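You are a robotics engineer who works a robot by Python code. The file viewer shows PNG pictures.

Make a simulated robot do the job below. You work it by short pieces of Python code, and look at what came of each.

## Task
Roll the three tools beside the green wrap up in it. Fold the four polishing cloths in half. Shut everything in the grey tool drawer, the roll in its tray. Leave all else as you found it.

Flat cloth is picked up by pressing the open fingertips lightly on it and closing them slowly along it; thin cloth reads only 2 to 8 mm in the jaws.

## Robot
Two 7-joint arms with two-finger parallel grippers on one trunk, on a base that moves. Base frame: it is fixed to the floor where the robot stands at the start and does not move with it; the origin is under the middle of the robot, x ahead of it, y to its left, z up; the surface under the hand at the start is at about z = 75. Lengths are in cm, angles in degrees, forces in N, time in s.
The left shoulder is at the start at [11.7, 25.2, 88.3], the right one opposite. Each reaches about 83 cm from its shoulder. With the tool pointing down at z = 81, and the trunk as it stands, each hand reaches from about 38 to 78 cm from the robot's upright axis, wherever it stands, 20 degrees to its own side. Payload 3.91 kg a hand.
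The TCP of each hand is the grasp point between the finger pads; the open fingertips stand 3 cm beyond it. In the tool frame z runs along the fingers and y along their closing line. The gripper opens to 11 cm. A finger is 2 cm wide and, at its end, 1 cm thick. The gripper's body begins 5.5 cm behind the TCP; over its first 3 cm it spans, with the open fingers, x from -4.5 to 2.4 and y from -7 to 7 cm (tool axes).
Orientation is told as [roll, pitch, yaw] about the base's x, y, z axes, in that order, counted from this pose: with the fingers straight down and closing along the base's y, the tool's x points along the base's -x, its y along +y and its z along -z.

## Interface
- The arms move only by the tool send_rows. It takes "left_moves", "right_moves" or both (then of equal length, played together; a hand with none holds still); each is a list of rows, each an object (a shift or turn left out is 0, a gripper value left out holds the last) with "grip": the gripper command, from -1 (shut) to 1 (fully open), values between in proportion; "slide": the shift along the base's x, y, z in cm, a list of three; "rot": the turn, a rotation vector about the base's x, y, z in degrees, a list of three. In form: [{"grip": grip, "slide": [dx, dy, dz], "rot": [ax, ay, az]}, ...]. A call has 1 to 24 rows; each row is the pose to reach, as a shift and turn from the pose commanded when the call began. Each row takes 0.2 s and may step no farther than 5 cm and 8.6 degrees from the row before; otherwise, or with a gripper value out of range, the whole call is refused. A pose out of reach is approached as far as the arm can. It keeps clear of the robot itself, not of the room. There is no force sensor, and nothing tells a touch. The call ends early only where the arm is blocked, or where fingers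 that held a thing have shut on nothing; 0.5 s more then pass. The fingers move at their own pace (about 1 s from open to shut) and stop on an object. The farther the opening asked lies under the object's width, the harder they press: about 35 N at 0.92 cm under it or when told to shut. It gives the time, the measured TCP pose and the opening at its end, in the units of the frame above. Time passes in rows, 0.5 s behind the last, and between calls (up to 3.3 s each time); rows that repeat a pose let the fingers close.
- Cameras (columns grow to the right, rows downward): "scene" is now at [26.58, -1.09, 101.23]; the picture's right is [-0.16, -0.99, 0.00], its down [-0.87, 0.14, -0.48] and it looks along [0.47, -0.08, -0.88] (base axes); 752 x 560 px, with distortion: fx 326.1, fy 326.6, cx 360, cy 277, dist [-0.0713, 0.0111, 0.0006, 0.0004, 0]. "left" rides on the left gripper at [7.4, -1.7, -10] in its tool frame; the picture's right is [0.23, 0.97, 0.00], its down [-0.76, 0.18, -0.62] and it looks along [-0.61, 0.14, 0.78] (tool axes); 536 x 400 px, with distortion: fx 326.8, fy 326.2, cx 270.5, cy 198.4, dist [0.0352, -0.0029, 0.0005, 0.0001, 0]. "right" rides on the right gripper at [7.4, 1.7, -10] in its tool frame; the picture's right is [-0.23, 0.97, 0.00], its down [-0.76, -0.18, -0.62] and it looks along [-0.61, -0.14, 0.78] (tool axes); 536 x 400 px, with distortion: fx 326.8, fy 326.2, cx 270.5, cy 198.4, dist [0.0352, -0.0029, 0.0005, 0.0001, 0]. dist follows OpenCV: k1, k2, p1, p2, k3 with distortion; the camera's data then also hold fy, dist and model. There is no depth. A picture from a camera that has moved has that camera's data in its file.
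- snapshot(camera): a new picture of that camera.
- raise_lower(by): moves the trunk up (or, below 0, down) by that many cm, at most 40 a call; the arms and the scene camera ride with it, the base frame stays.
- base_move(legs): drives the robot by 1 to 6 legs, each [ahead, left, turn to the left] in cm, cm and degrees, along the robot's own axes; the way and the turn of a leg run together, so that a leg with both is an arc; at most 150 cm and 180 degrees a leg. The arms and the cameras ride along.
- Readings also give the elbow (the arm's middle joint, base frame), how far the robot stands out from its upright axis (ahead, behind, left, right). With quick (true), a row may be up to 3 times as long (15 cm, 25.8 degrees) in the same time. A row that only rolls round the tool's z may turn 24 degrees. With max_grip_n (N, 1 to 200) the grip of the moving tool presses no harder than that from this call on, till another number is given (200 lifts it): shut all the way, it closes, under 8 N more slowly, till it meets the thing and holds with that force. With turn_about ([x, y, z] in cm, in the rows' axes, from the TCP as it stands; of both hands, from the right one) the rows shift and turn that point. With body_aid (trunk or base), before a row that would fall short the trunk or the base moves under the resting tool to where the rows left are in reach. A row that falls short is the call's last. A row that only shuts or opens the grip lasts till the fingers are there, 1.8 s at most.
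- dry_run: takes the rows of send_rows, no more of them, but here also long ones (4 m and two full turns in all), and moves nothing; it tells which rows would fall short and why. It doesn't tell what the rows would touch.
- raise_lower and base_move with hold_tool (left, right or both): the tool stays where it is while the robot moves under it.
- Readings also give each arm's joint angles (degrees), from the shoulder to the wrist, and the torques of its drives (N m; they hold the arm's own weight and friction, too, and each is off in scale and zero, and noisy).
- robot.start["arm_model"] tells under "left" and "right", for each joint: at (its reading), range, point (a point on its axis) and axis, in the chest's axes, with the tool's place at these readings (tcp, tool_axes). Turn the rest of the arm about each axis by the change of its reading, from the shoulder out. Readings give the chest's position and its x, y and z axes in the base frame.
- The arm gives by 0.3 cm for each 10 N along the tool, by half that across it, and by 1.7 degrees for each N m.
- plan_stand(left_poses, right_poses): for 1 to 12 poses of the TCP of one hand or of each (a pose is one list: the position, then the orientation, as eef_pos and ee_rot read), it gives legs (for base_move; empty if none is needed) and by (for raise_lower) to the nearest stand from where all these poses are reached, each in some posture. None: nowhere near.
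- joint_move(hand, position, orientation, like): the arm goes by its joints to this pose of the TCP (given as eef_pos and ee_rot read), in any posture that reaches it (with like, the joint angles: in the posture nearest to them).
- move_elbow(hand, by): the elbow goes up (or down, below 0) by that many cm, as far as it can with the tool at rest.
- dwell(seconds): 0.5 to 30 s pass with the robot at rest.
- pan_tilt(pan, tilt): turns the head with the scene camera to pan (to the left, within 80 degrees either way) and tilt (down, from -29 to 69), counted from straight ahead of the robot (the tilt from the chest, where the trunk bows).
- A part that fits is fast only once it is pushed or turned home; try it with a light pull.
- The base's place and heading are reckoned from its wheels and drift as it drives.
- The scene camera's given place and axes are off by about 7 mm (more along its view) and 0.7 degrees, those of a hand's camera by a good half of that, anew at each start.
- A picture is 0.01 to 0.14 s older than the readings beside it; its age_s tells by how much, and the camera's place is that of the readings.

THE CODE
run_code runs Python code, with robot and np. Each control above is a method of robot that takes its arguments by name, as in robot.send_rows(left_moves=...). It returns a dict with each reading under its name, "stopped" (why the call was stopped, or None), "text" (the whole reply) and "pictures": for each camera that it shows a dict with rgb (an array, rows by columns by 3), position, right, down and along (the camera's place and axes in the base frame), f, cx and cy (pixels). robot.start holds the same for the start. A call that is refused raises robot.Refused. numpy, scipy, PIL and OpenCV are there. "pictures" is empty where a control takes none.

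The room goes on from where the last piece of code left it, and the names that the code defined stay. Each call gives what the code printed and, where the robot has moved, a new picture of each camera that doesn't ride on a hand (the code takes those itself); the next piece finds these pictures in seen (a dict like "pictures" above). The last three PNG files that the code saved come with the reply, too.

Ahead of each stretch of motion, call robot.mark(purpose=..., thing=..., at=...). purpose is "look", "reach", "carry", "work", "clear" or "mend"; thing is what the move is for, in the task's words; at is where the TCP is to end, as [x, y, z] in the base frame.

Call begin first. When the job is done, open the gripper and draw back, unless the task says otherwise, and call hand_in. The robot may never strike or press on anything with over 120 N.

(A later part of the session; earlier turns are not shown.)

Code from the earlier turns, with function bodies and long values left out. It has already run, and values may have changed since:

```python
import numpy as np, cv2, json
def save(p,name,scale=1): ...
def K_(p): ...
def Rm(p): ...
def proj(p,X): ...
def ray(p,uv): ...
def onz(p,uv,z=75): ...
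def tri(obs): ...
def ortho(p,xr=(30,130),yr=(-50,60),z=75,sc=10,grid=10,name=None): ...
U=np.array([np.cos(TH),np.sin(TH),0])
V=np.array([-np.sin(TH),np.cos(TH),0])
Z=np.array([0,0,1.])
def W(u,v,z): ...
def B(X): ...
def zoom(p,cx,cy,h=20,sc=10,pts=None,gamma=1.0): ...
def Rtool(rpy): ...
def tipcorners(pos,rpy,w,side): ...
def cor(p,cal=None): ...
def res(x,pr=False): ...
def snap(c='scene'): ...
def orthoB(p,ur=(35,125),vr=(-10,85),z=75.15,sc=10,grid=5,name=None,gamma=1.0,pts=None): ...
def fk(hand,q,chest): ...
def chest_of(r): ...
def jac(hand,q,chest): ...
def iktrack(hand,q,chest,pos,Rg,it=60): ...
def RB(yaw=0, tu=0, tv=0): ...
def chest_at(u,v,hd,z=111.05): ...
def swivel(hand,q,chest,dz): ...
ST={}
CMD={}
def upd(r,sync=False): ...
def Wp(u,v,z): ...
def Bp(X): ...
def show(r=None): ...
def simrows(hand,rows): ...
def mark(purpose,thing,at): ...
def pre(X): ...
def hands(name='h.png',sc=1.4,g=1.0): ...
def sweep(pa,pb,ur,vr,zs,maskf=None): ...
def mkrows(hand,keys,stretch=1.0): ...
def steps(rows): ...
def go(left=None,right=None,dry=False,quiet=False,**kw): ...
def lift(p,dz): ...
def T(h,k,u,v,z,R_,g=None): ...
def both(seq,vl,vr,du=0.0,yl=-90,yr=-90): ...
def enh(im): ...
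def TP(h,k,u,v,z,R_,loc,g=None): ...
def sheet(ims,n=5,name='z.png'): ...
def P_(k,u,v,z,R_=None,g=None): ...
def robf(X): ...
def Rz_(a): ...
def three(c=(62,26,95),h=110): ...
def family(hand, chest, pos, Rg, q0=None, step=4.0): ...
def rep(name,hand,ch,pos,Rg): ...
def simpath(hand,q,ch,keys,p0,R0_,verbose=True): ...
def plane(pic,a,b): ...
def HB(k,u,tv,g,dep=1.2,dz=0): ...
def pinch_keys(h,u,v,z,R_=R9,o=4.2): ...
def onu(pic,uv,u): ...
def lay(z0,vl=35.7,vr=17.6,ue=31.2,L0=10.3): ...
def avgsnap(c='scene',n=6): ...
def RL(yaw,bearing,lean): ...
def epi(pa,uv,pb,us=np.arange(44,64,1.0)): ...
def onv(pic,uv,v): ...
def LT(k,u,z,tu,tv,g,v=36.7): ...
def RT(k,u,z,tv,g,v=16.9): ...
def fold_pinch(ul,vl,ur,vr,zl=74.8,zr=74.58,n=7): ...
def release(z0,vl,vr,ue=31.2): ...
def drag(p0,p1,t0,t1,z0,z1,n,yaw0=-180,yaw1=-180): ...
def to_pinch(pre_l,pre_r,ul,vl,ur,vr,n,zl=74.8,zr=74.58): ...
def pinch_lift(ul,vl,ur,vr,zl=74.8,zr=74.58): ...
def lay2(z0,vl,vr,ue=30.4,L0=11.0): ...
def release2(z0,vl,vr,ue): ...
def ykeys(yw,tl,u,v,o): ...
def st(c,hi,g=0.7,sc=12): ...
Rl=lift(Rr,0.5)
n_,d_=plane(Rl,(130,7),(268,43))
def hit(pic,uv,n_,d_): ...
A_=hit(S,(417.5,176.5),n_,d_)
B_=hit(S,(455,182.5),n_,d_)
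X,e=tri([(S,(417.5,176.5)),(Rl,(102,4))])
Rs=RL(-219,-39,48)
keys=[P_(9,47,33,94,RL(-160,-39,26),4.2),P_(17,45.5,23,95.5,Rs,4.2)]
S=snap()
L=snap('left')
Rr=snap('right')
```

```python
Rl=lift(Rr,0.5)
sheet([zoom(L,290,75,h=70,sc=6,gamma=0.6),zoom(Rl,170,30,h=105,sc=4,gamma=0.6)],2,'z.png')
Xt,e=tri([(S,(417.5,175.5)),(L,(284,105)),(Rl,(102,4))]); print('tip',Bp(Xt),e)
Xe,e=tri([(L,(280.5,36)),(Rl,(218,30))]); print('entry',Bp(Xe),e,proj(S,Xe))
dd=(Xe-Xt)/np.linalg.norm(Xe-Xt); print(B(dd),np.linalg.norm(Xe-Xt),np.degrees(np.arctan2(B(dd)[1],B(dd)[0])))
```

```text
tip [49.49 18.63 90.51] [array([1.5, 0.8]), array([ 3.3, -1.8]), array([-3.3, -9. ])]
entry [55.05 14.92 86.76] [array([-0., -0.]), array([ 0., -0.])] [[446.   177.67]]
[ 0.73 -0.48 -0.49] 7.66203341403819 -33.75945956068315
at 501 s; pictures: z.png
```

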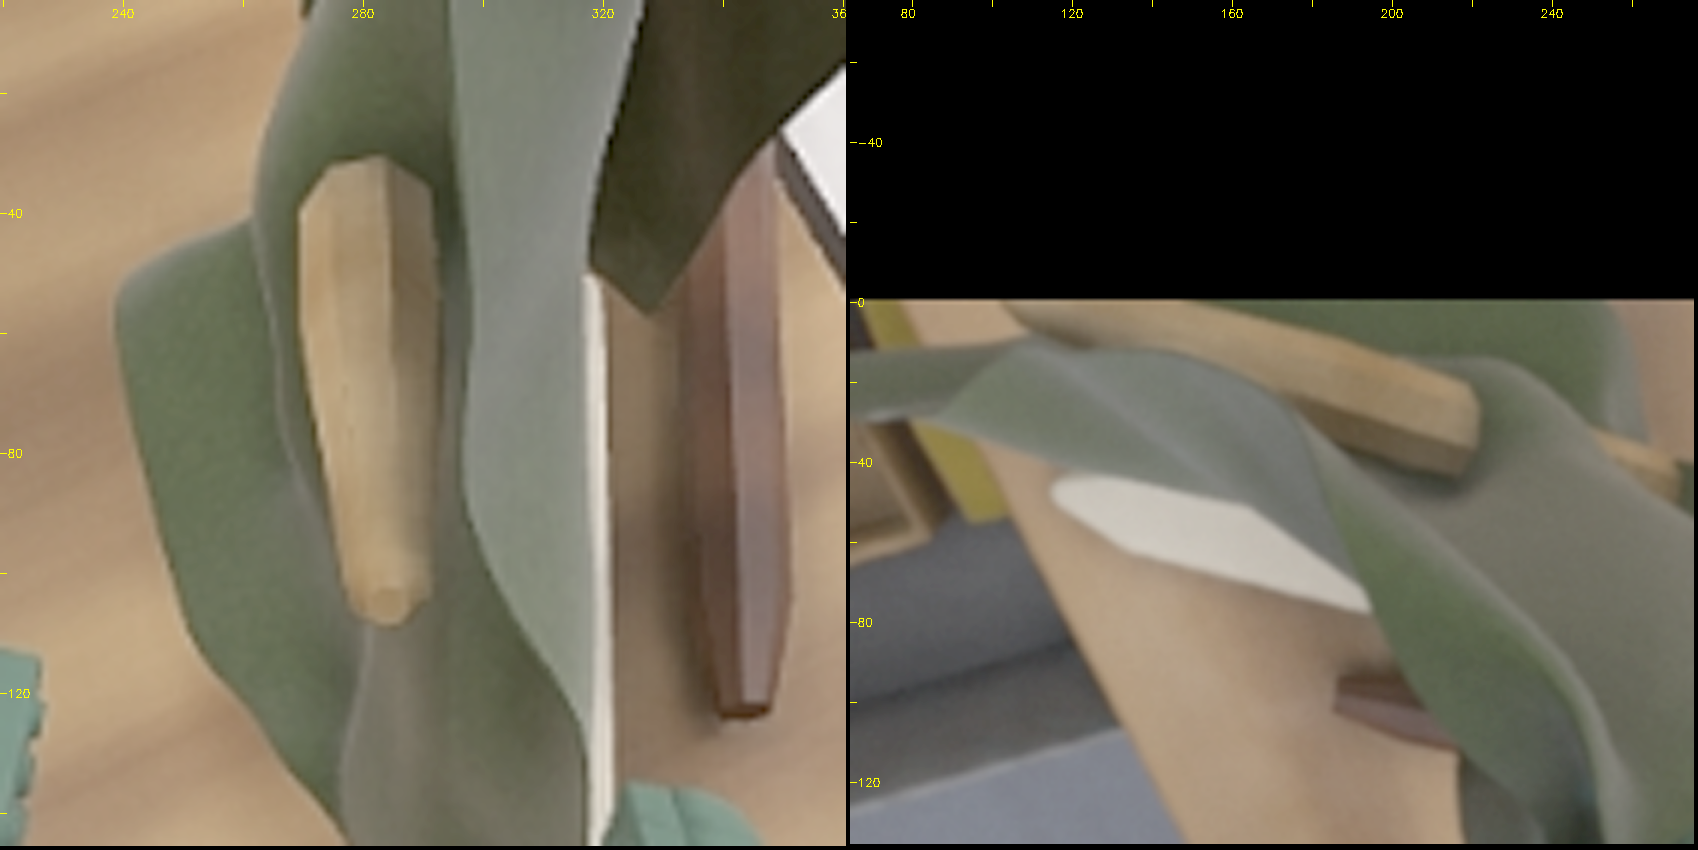

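```python
Xt=Wp(49.5,18.8,90.4); dd=(Xe-Xt)/np.linalg.norm(Xe-Xt); br=-34.5
Rs2=RL(br-180,br,52); lft=np.cos(np.radians(br+90))*U+np.sin(np.radians(br+90))*V
def SK(k,s,l,g,R_=Rs2): return (k,Xt+s*dd+l*lft+np.array([0,0,0.0])-3*R_[:,2],R_,g)
keys=[SK(4,-2,0.7,2.5),SK(7,2,0.6,2.5),SK(11,6,0.25,2.5)]
go(left=keys,quiet=True)
La=snap('left')
save(zoom(La,268,130,h=135,sc=3,gamma=0.65),'h.png')
```

```text
at 504 s; pictures: scene, h.png
```

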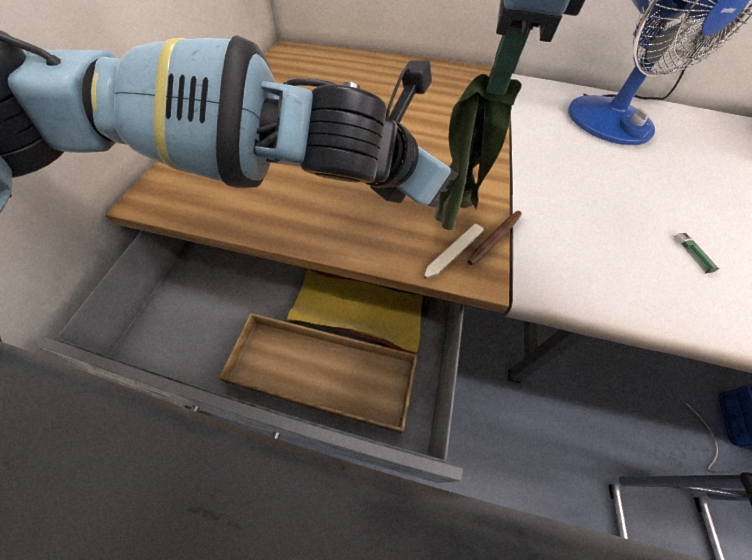

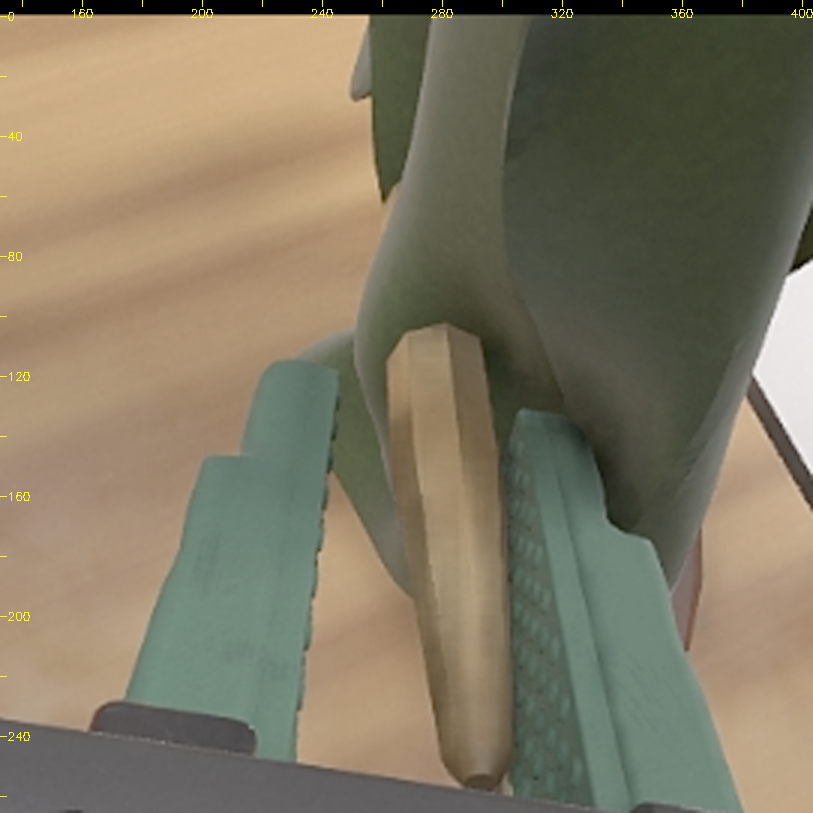

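```python
go(left=[SK(3,6,0.05,0),SK(5,6,0.05,0)],max_grip_n=30)
assert ST['left_width']>0.8
def LS(k,ent,b,lean,g=0):
    R_=RL(b-180,b,lean); inc=np.radians(28.5-(lean-52)); dv=np.cos(inc)*(np.cos(np.radians(b))*U+np.sin(np.radians(b))*V)-np.sin(inc)*Z
    return (k,Wp(*ent)-1.65*dv-3*R_[:,2],R_,g)
print(Bp(LS(1,Bp(Xe),br,52)[1]),Bp(CMD['left'][0]))
kl=[LS(8,(53,20.5,89.4),-27,65),LS(16,(51,26,92),-20,77)]
kr=[T('right',8,61.2,16.3,99.3,RB(-90,0,-20),0),T('right',16,63.2,21.4,94,RB(-90,0,-30),0)]
go(left=kl,right=kr,dry=True)
go(left=kl,right=kr)
S=snap(); L=snap('left'); Rr=snap('right')
sheet([zoom(x,268,200,h=265,sc=1.5,gamma=0.7)[95:700] for x in (L,Rr)],2,'h.png')
```

```text
l tcp [51.88 17.1  89.38] d [-0.03 -0.05 -0.03] rot err 0.3 w 1.43 elb [ 31.2  55.1 105.2] q [ 126   30  -98  110   43  -51 -115] tq [18.11  0.14  9.47  1.4  -0.52  0.29  0.14]
r tcp [ 54.98  12.03 102.49] d [0.   0.03 0.01] rot err 0.2 w 0.22 elb [ 31.3 -11.  118.5] q [ 149    8 -104   64  -70   86  -36] tq [17.35  0.27  9.41 -2.17  0.03 -0.14  0.19]
t 506.5 stopped None chest [5.48, 14.74, 105.58]
[51.91 17.08 89.4 ] [51.91 17.15 89.41]
left sim: rows 16 step 0.9 cm 2.1 deg err 0.0 max elbow v 64.2 min z 100 limit margin 9 end q [113.  49. -94. 135.  -1. -66. -92.]
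right sim: rows 16 step 1.2 cm 1.5 deg err 0.0 max elbow v -1.9 min z 114 limit margin 15 end q [ 143.   -8. -112.   51.  -86.   68.  -30.]
dry: every row is in reach
l tcp [46.75 27.51 92.79] d [ 0.04 -0.05  0.01] rot err 0.2 w 1.43 elb [24.4 64.3 99.9] q [113  49 -94 135  -1 -66 -92] tq [14.45  1.6   8.54  3.4  -0.93 -0.11  0.09]
r tcp [61.63 21.39 96.16] d [-0.07 -0.01  0.03] rot err 0.3 w 0.22 elb [ 32.   -1.9 114.4] q [ 143   -8 -112   51  -85   67  -30] tq [17.78  1.08  8.17 -2.95 -0.23 -0.4   0.21]
t 510.2 stopped None chest [5.47, 14.74, 105.63]
at 511 s; pictures: scene, h.png
```

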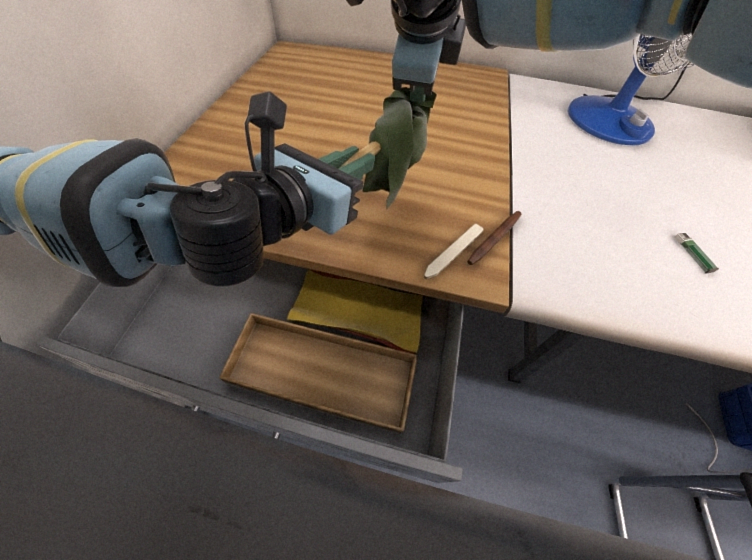

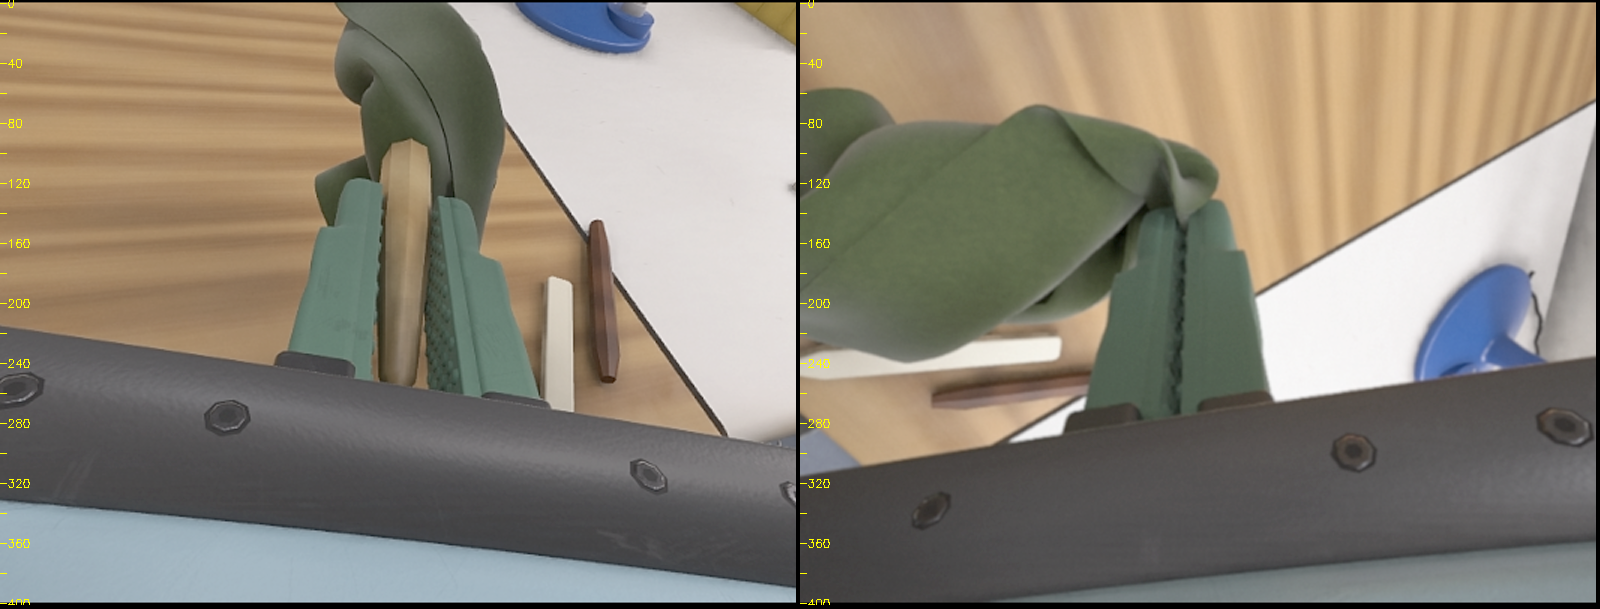

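```python
go(right=[T('right',9,69,19.4,93.6,RB(-90,0,-44),0)])
S=snap(); L=snap('left'); Rr=snap('right')
sheet([zoom(x,268,200,h=265,sc=1.5,gamma=0.7)[95:700] for x in (L,Rr)],2,'h.png')
save(enh(zoom(S,390,140,h=80,sc=5,gamma=0.6)),'s.png')
```

```text
l tcp [46.76 27.52 92.77] d [ 0.06 -0.04 -0.01] rot err 0.1 w 1.43 elb [24.4 64.3 99.9] q [113  49 -95 135  -1 -66 -92] tq [14.05  1.82  8.61  4.   -0.86  0.06  0.11]
r tcp [66.93 19.39 95.29] d [ 0.02 -0.01  0.  ] rot err 0.2 w 0.22 elb [ 32.5  -2.6 113.3] q [ 141   -7 -119   52  -97   55  -22] tq [18.18  0.38  7.46 -3.79 -0.5  -0.38  0.28]
t 512.9 stopped None chest [5.47, 14.74, 105.63]
at 514 s; pictures: scene, h.png, s.png
```

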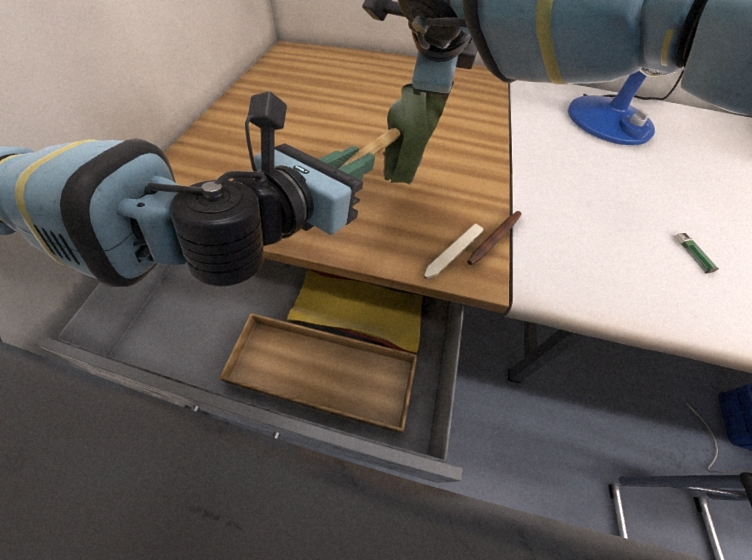

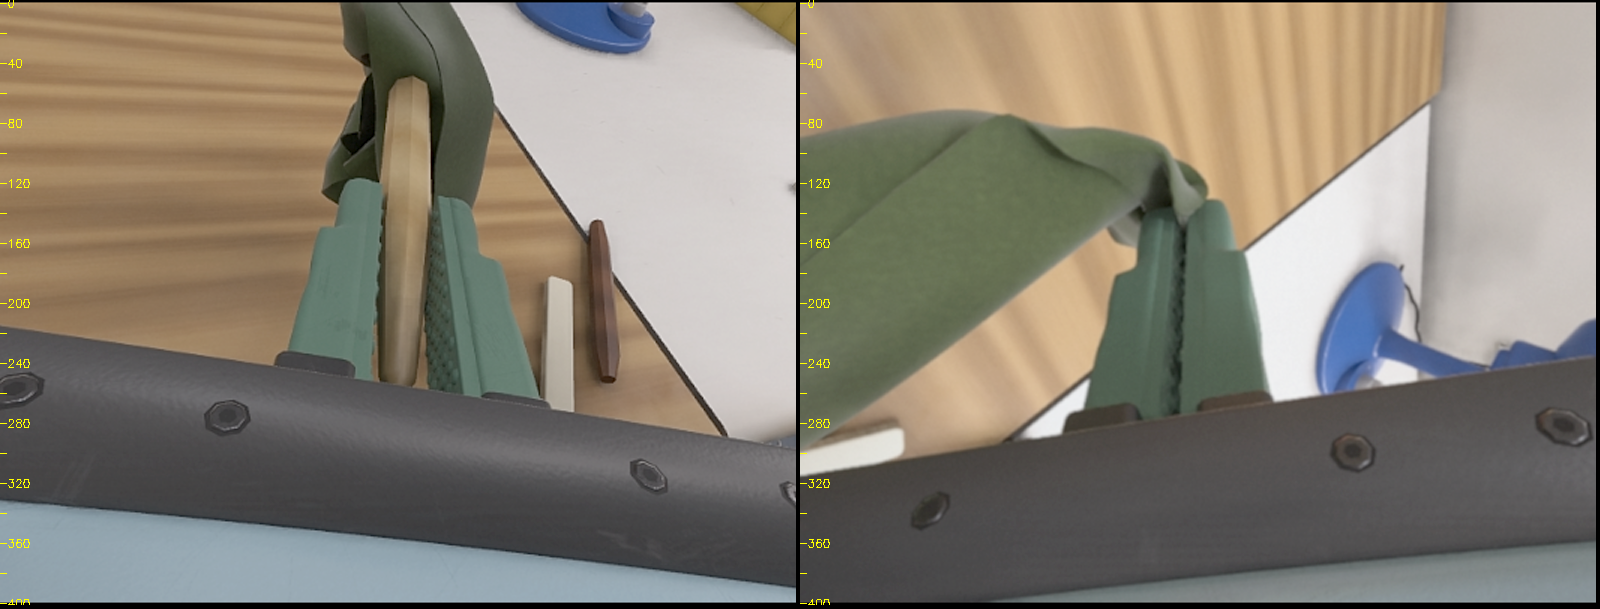

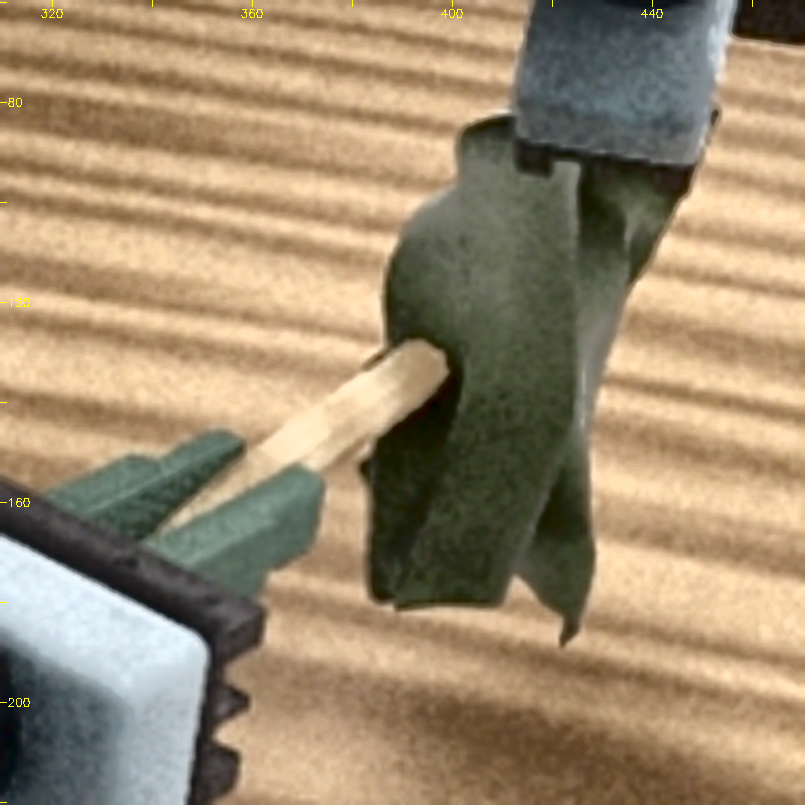

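```python
kl=[LS(9,(49.5,26.5,92),-20,77)]
kr=[T('right',9,74.5,17.5,94.5,RB(-90,0,-55),0)]
for h,k in(('left',kl),('right',kr)): e,ev=simrows(h,mkrows(h,k)); assert e<0.5 and ev<66.5
go(left=kl,right=kr)
S=snap(); L=snap('left'); Rr=snap('right')
sheet([zoom(x,268,200,h=265,sc=1.5,gamma=0.7)[95:700] for x in (L,Rr)],2,'h.png')
save(enh(zoom(S,390,140,h=80,sc=5,gamma=0.6)),'s.png')
```

```text
left sim: rows 9 step 0.2 cm 0.0 deg err 0.0 max elbow v 64.9 min z 100 limit margin 6 end q [112.  51. -95. 138.  -2. -68. -91.]
right sim: rows 9 step 0.7 cm 1.5 deg err 0.0 max elbow v -1.8 min z 111 limit margin 14 end q [ 138.   -9. -123.   43. -106.   46.  -19.]
l tcp [45.25 28.07 92.77] d [ 0.04  0.01 -0.01] rot err 0.2 w 1.43 elb [23.7 64.9 99.8] q [112  51 -95 138  -2 -67 -92] tq [13.84  1.08  8.46  3.25 -0.92  0.    0.08]
r tcp [72.03 17.5  95.69] d [-0.02  0.   -0.06] rot err 0.2 w 0.22 elb [ 32.9  -1.9 111.1] q [ 138   -9 -123   43 -106   46  -19] tq [19.22  0.36  6.07 -3.89 -0.4  -0.16  0.22]
t 519.6 stopped None chest [5.48, 14.75, 105.63]
at 520 s; pictures: scene, h.png, s.png
```

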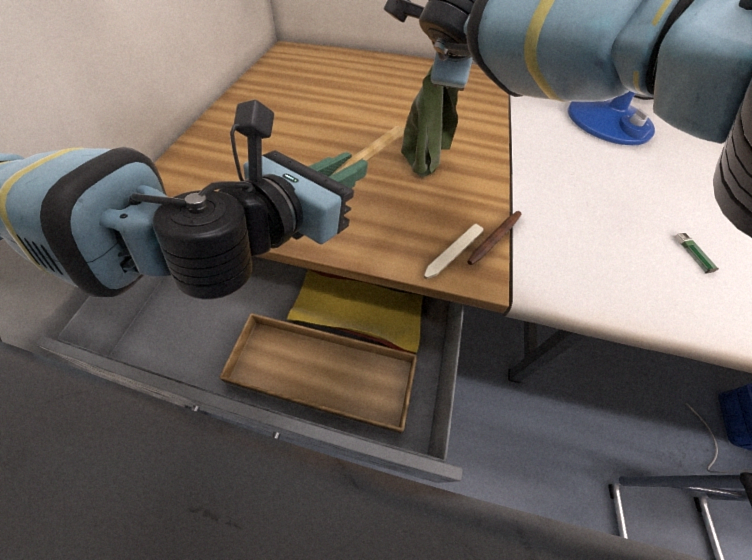

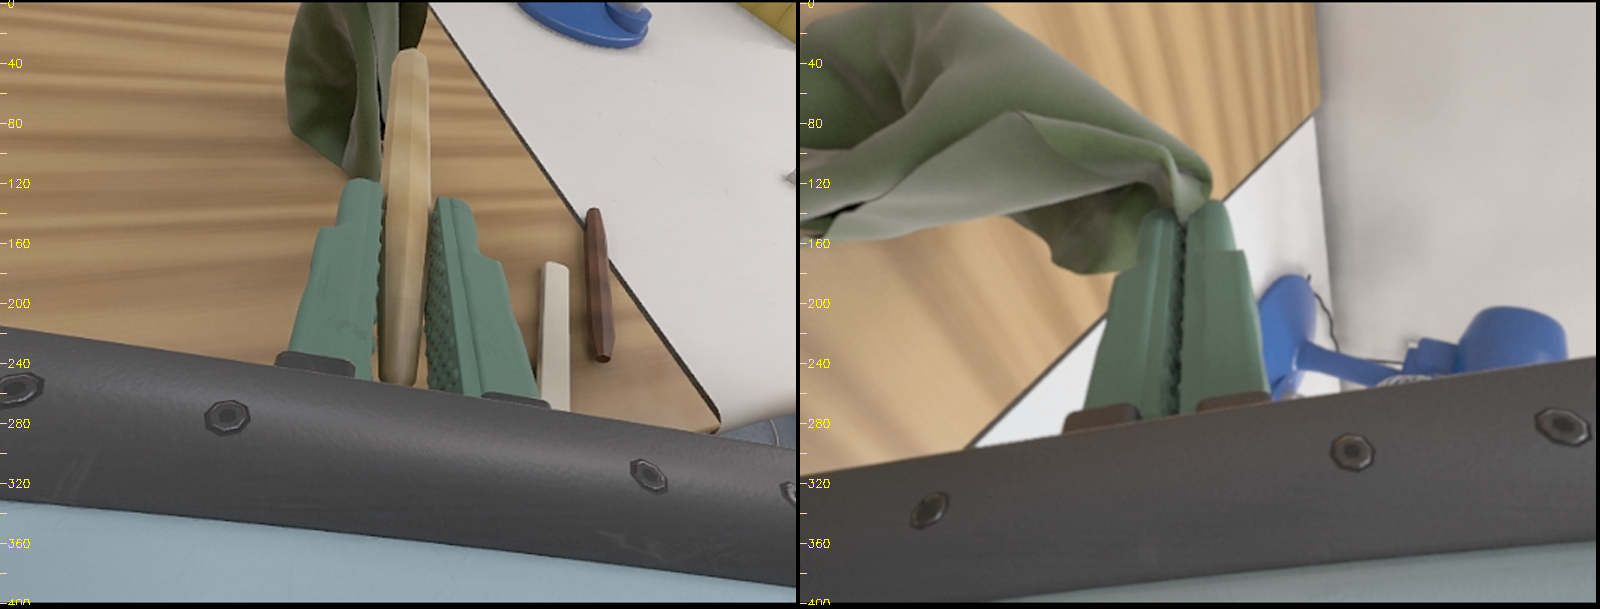

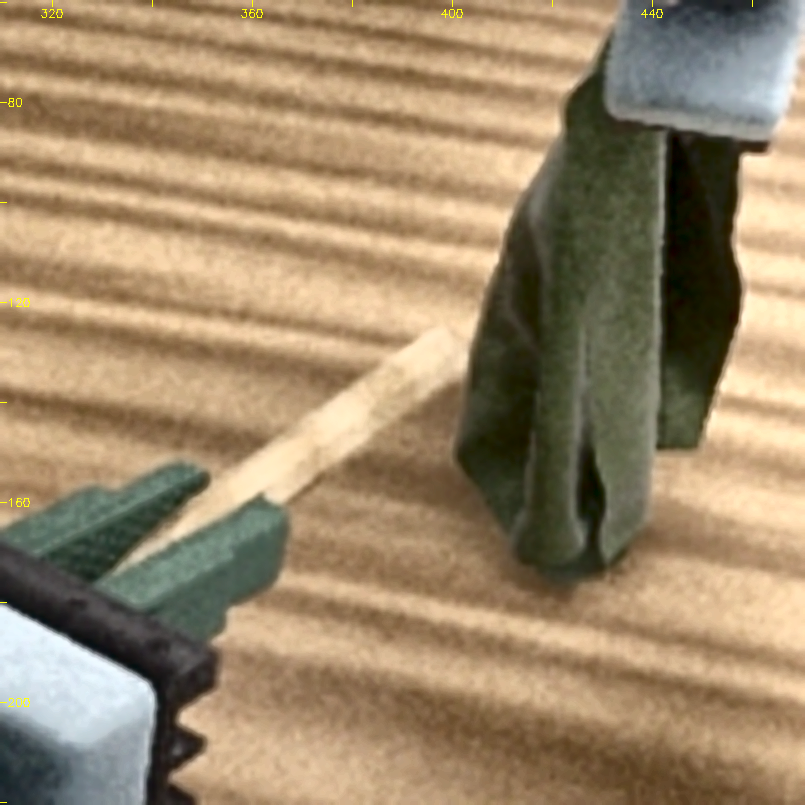

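```python
Xf,e=tri([(S,(400,129.5)),(L,(273.5,35))]); pl_,Rl_=CMD['left']; locf=Rl_.T@(Xf-pl_); print(Bp(Xf),e,locf)
Rq=RL(20-180,20,68)
tipP=Wp(53,45.5,76.9); print('far tip would be at',Bp(tipP-3*Rq[:,2]+Rq@locf))
kl=[T('left',7,51.5,37,87.5,RL(0-180,0,73),0),T('left',13,53,44.8,80,RL(18-180,18,69),0),T('left',17,53,45.5,76.9,Rq,0)]
kr=[T('right',8,67,17,105,RB(-90,0,-40),0),T('right',17,55,17,110,RB(-90,0,-12),0)]
for h,k in(('left',kl),('right',kr)): e,ev=simrows(h,mkrows(h,k)); assert e<0.5 and ev<66.5
```

```text
[59.25 23.12 90.87] [array([ 0. , -2.2]), array([0.5, 5. ])] [ 1.5  -0.16 14.94]
far tip would be at [63.88 49.63 73.81]
left sim: rows 17 step 2.0 cm 3.8 deg err 0.0 max elbow v 66.3 min z 95 limit margin 6 end q [ 99.  52. -97. 118.  -5. -85. -76.]
right sim: rows 17 step 1.9 cm 3.7 deg err 0.0 max elbow v -2.3 min z 112 limit margin 14 end q [ 156.   -6. -101.   41.  -67.   97.  -44.]
at 520 s; pictures: none, as the robot has not moved
```

```python
Rq=RL(26-180,26,73)
tipP=Wp(51,44.3,77.2+0.27); print('far tip would be at',Bp(tipP-3*Rq[:,2]+Rq@locf))
kl=[T('left',7,50.5,36,87.5,RL(4-180,4,75),0),T('left',13,51,43.6,80,RL(24-180,24,73),0),T('left',17,51,44.3,77.2,Rq,0)]
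kr=[T('right',8,67,17,105,RB(-90,0,-40),0),T('right',17,55,17,110,RB(-90,0,-12),0)]
for h,k in(('left',kl),('right',kr)): e,ev=simrows(h,mkrows(h,k)); assert e<0.5 and ev<66.5
mark('carry','light wooden tool',Wp(48.4,43,78.3))
go(left=kl,right=kr)
mark('reach','green wrap',Wp(52,32,91))
go(left=[T('left',3,51,44.3,77.2,Rq,3.6),T('left',7,51,43.5,83,RL(22-180,22,66),4.2)])
S=snap(); L=snap('left'); Rr=snap('right')
save(enh(zoom(S,440,110,h=110,sc=4,gamma=0.55)),'s.png')
```

```text
far tip would be at [61.59 49.64 75.41]
left sim: rows 17 step 2.0 cm 4.1 deg err 0.0 max elbow v 64.9 min z 93 limit margin 6 end q [ 96.  47. -97. 119. -11. -98. -73.]
right sim: rows 17 step 1.9 cm 3.7 deg err 0.0 max elbow v -2.3 min z 112 limit margin 14 end q [ 156.   -6. -101.   41.  -67.   97.  -44.]
l tcp [48.39 43.05 78.33] d [-0.04  0.01 -0.02] rot err 0.3 w 1.43 elb [22.7 63.3 92.7] q [ 96  47 -97 119 -11 -97 -73] tq [14.27  3.8   7.76  4.14 -0.85 -0.32  0.12]
r tcp [ 54.35  17.12 112.52] d [-0.02  0.12  0.06] rot err 0.2 w 0.22 elb [ 29.1  -3.  121.4] q [ 155   -6 -100   41  -68   98  -43] tq [16.61  2.16  6.21 -2.08 -0.04 -0.15  0.26]
t 524.6 stopped None chest [5.44, 14.78, 105.74]
l tcp [48.46 42.47 84.52] d [-0.   -0.    0.03] rot err 0.3 w 4.23 elb [22.6 65.  96.6] q [103  51 -92 127   4 -95 -81] tq [14.    2.36  7.65  3.76 -0.94 -0.24  0.12]
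r tcp [ 54.36  17.01 112.51] d [-0.01  0.01  0.05] rot err 0.1 w 0.22 elb [ 29.1  -3.1 121.5] q [ 155   -6 -100   41  -68   97  -43] tq [16.08  1.77  6.86 -2.07  0.01 -0.14  0.21]
t 527.1 stopped None chest [5.43, 14.77, 105.74]
at 527 s; pictures: scene, s.png
```

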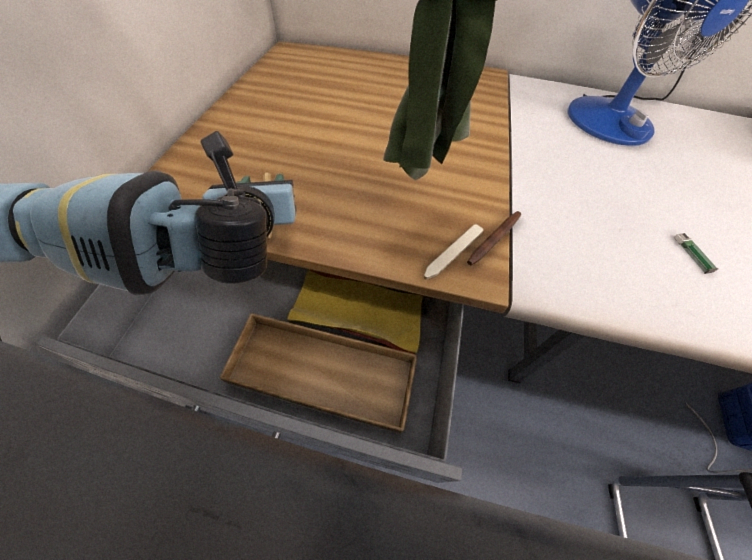

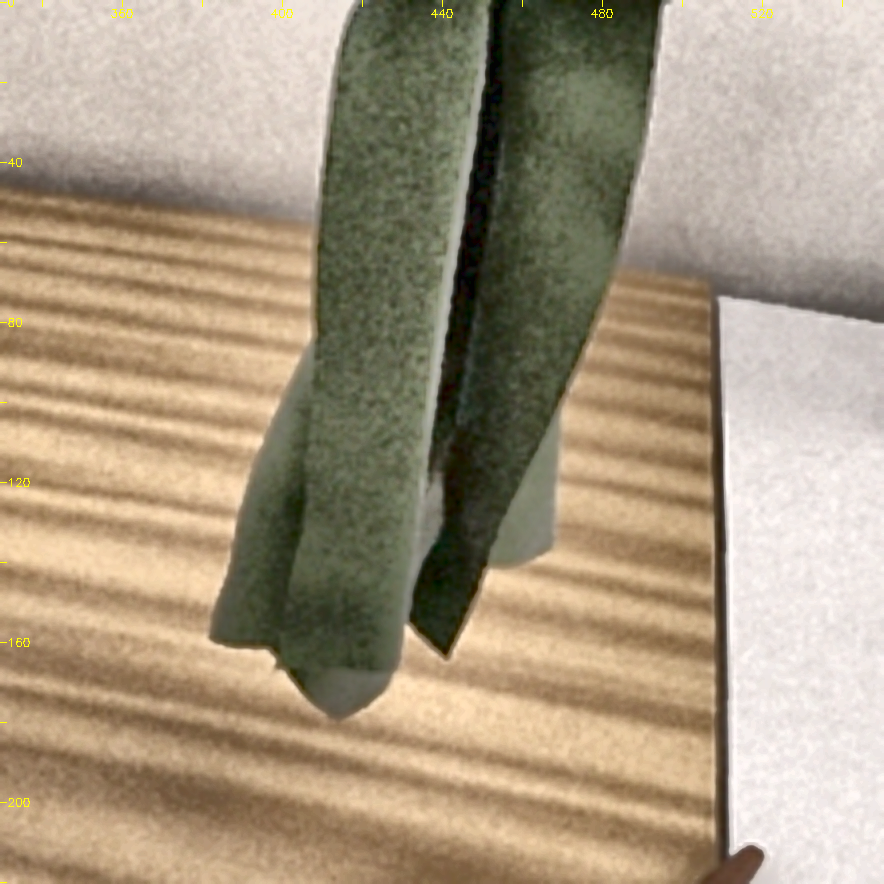

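```python
Rn=RL(-230,-50,62)
kl=[T('left',7,54,33,89,RL(-190,-10,62),4.6),T('left',14,53,22.5,91,Rn,5)]
kr=[T('right',10,61,12,110,RB(-90,0,-28),0),T('right',14,61,12,110,RB(-90,0,-28),0)]
for h,k in(('left',kl),('right',kr)): e,ev=simrows(h,mkrows(h,k)); assert e<0.5 and ev<66.5
go(left=kl,right=kr)
r=robot.dwell(seconds=1.0); upd(r)
S=snap(); L=snap('left')
save(enh(zoom(S,450,110,h=110,sc=4,gamma=0.55)),'s.png')
save(zoom(L,268,200,h=265,sc=2,gamma=0.65)[130:930],'h.png')
```

```text
left sim: rows 14 step 1.9 cm 6.7 deg err 0.0 max elbow v 65.2 min z 97 limit margin 17 end q [ 126.   48.  -99.  114.   56.  -26. -142.]
right sim: rows 14 step 1.0 cm 2.2 deg err 0.0 max elbow v -3.7 min z 122 limit margin 14 end q [ 156.    5. -104.   56.  -79.   82.  -40.]
l tcp [51.35 24.51 92.78] d [ 0.06 -0.01  0.1 ] rot err 0.2 w 4.84 elb [ 25.2  63.8 105.5] q [ 127   48  -99  114   57  -26 -143] tq [16.79 -0.3   9.06  1.74 -0.18  0.67  0.13]
r tcp [ 59.59  12.02 112.22] d [-0.    0.02  0.04] rot err 0.2 w 0.22 elb [ 29.6  -9.3 121.9] q [ 156    5 -103   55  -79   82  -40] tq [16.91  0.97  8.14 -2.64 -0.14 -0.39  0.19]
t 530.6 stopped None chest [5.44, 14.74, 105.64]
at 532 s; pictures: scene, s.png, h.png
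```

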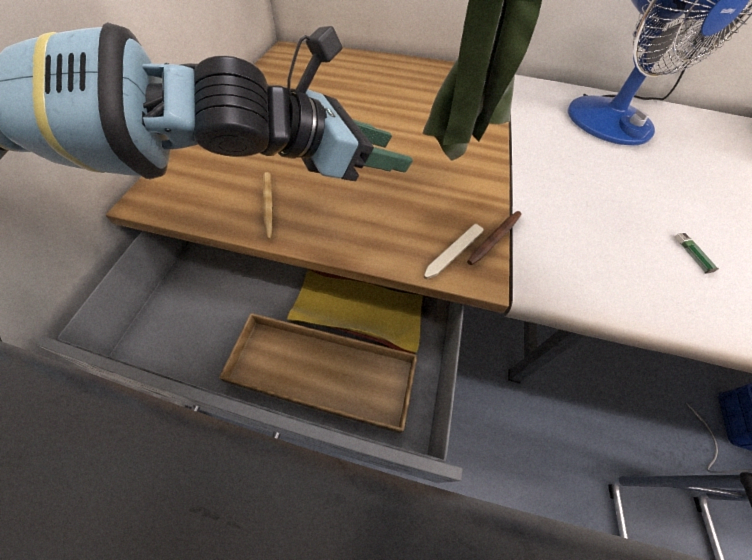

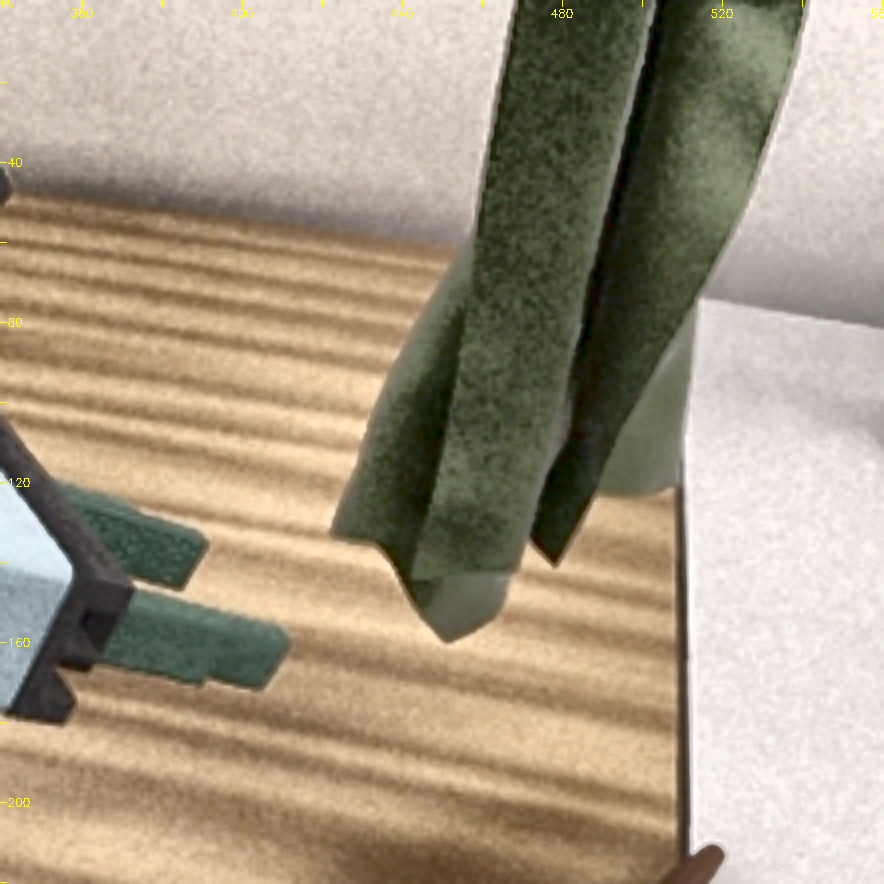

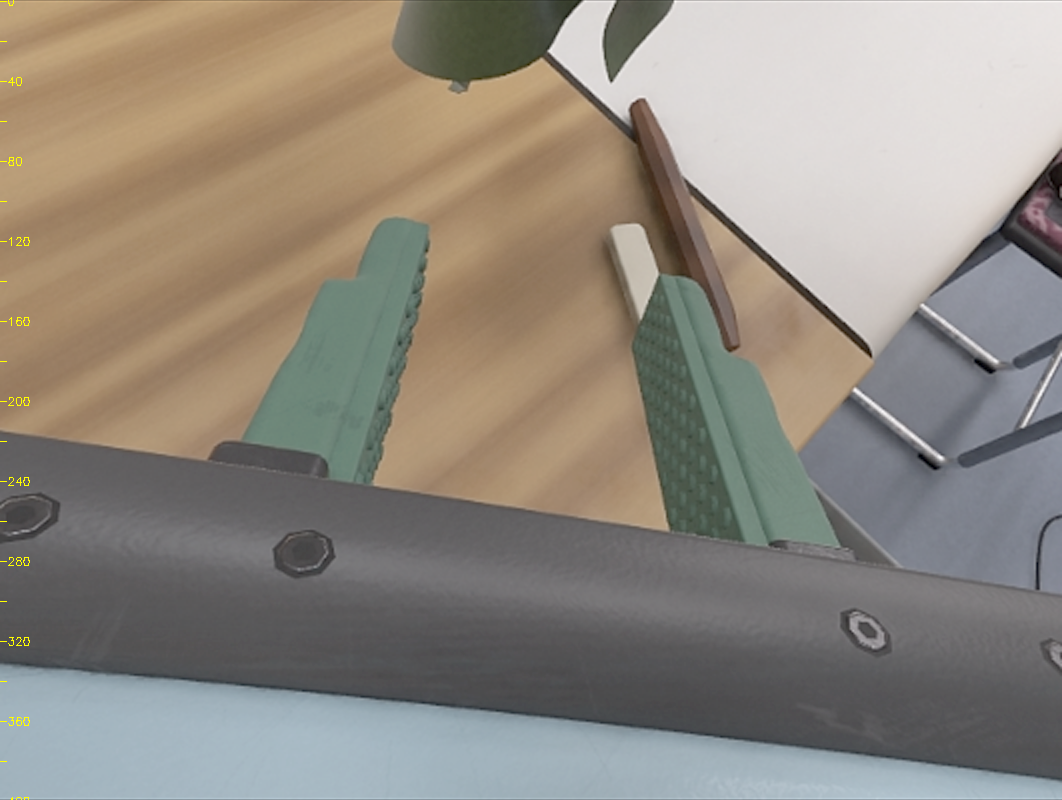

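```python
S=snap(); L=snap('left')
sheet([enh(zoom(S,455,130,h=40,sc=9,gamma=0.5)),zoom(L,300,30,h=60,sc=6,gamma=0.6)],2,'z.png')
XI,e=tri([(S,(443.3,143.3)),(L,(308.3,40))]); print(Bp(XI),e)
n_,d_=plane(S,(443.3,143.3),(467,143))
for q in[(318,25),(329,13),(338,3)]: print('hem',Bp(hit(L,q,n_,d_)))
n_,d_=plane(S,(443.3,143.3),(453,100))
for q in[(305,25),(306,12),(311,0)]: print('edge',Bp(hit(L,q,n_,d_)))
for q in[(200,22),(240,39),(277,25),(290,2)]: print('pleat',[np.round(Bp(np.ravel(onz(L,q,z_))),1) for z_ in(85,88)])
```

```text
[56.47 16.46 91.28] [array([-0.1,  0.1]), array([ 0.1, -0.3])]
hem [56.93 15.18 91.28]
hem [57.16 14.05 91.37]
hem [57.37 13.07 91.45]
edge [56.96 16.45 91.81]
edge [57.14 16.46 92.41]
edge [57.09 16.46 93.09]
pleat [array([66. , 15.8, 85. ]), array([63.3, 18.1, 88. ])]
pleat [array([63.2, 14.3, 85. ]), array([60.9, 16.8, 88. ])]
pleat [array([62.7, 10.7, 85. ]), array([60.5, 13.8, 88. ])]
pleat [array([64.1,  7.9, 85. ]), array([61.6, 11.5, 88. ])]
at 532 s; pictures: z.png
```

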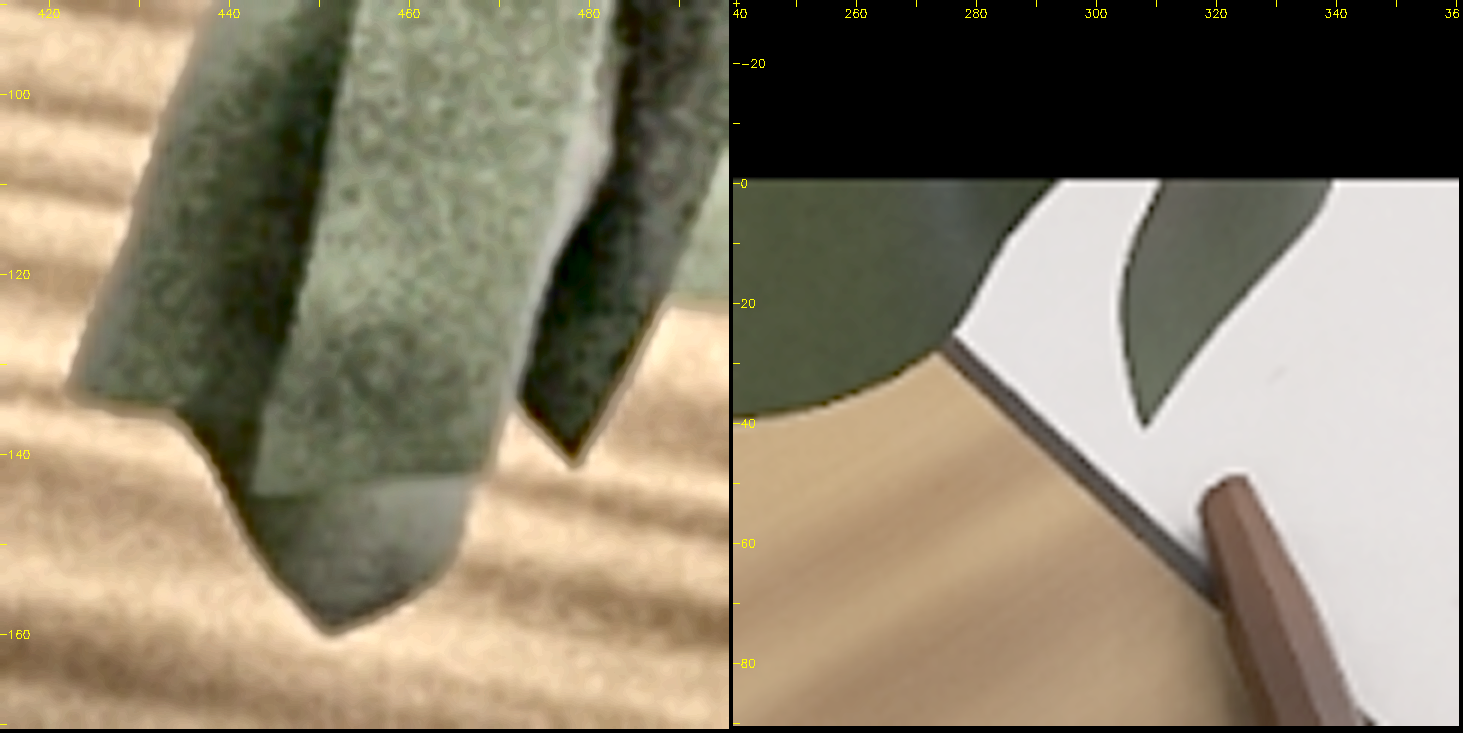

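```python
X,e=tri([(S,(451,159.5)),(L,(232,44))]); print('lowest',Bp(X),e)
Rk=RL(-252,-72,68)
kl=[T('left',5,55.6,19,94.2,Rk,3.6),T('left',10,57.2,14.1,92.5,Rk,3.2)]
e,ev=simrows('left',mkrows('left',kl)); assert e<0.5 and ev<66.5
go(left=kl,quiet=True)
La=snap('left')
go(left=[T('left',4,57.2,14.1,92.5,Rk,0),T('left',5,57.2,14.1,92.5,Rk,0)],max_grip_n=25)
S=snap(); L=snap('left')
save(enh(zoom(S,450,110,h=110,sc=4,gamma=0.55)),'s.png')
sheet([zoom(x,270,110,h=130,sc=3,gamma=0.6) for x in (La,L)],2,'h.png')
```

```text
lowest [63.87 14.37 83.88] [array([ 0.4, -0.4]), array([-0.1,  1.3])]
left sim: rows 10 step 1.3 cm 6.1 deg err 13.3 max elbow v 63.5 min z 90 limit margin 1 end q [  95.   26.  -52.   88.   90.  -48. -171.]
Traceback (most recent call last):
  File "code177", line 4, in <module>
    e,ev=simrows('left',mkrows('left',kl)); assert e<0.5 and ev<66.5
                                                   ^^^^^^^^^^^^^^^^^
AssertionError
at 532 s; pictures: none, as the robot has not moved
```

```python
Rk=RL(-72,-72,68)
kl=[T('left',7,53.6,21.8,92,RL(-180,-56,63),4.6),T('left',14,54.5,20.8,93.3,RL(-125,-64,65),4),T('left',21,55.6,19,94.2,Rk,3.6),T('left',26,57.2,14.1,92.5,Rk,3.2)]
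e,ev=simrows('left',mkrows('left',kl)); assert e<0.5 and ev<66.5
go(left=kl,quiet=True)
La=snap('left'); Sa=snap()
save(enh(zoom(Sa,450,110,h=110,sc=4,gamma=0.55)),'s.png')
save(zoom(La,270,150,h=150,sc=3,gamma=0.6),'h.png'); show()
```

```text
left sim: rows 26 step 1.4 cm 11.0 deg err 0.0 max elbow v 63.9 min z 101 limit margin 30 end q [116.  33. -85.  87. 121. -29. -41.]
l tcp [56.32 16.71 93.94] d [-0.02 -0.03  0.05] rot err 0.3 w 3.33 elb [ 30.3  56.4 100.8] q [116  33 -84  87 121 -29 -41] tq [20.7   0.75  9.67  2.82  0.19  0.68  0.17]
r tcp [ 59.58  12.04 112.22] d [-0.01  0.04  0.04] rot err 0.2 w 0.22 elb [ 29.6  -9.3 121.9] q [ 156    5 -103   55  -79   82  -41] tq [17.03  0.92  8.34 -2.54 -0.19 -0.34  0.21]
t 539.7 stopped None chest [5.45, 14.75, 105.63]
at 540 s; pictures: scene, s.png, h.png
```

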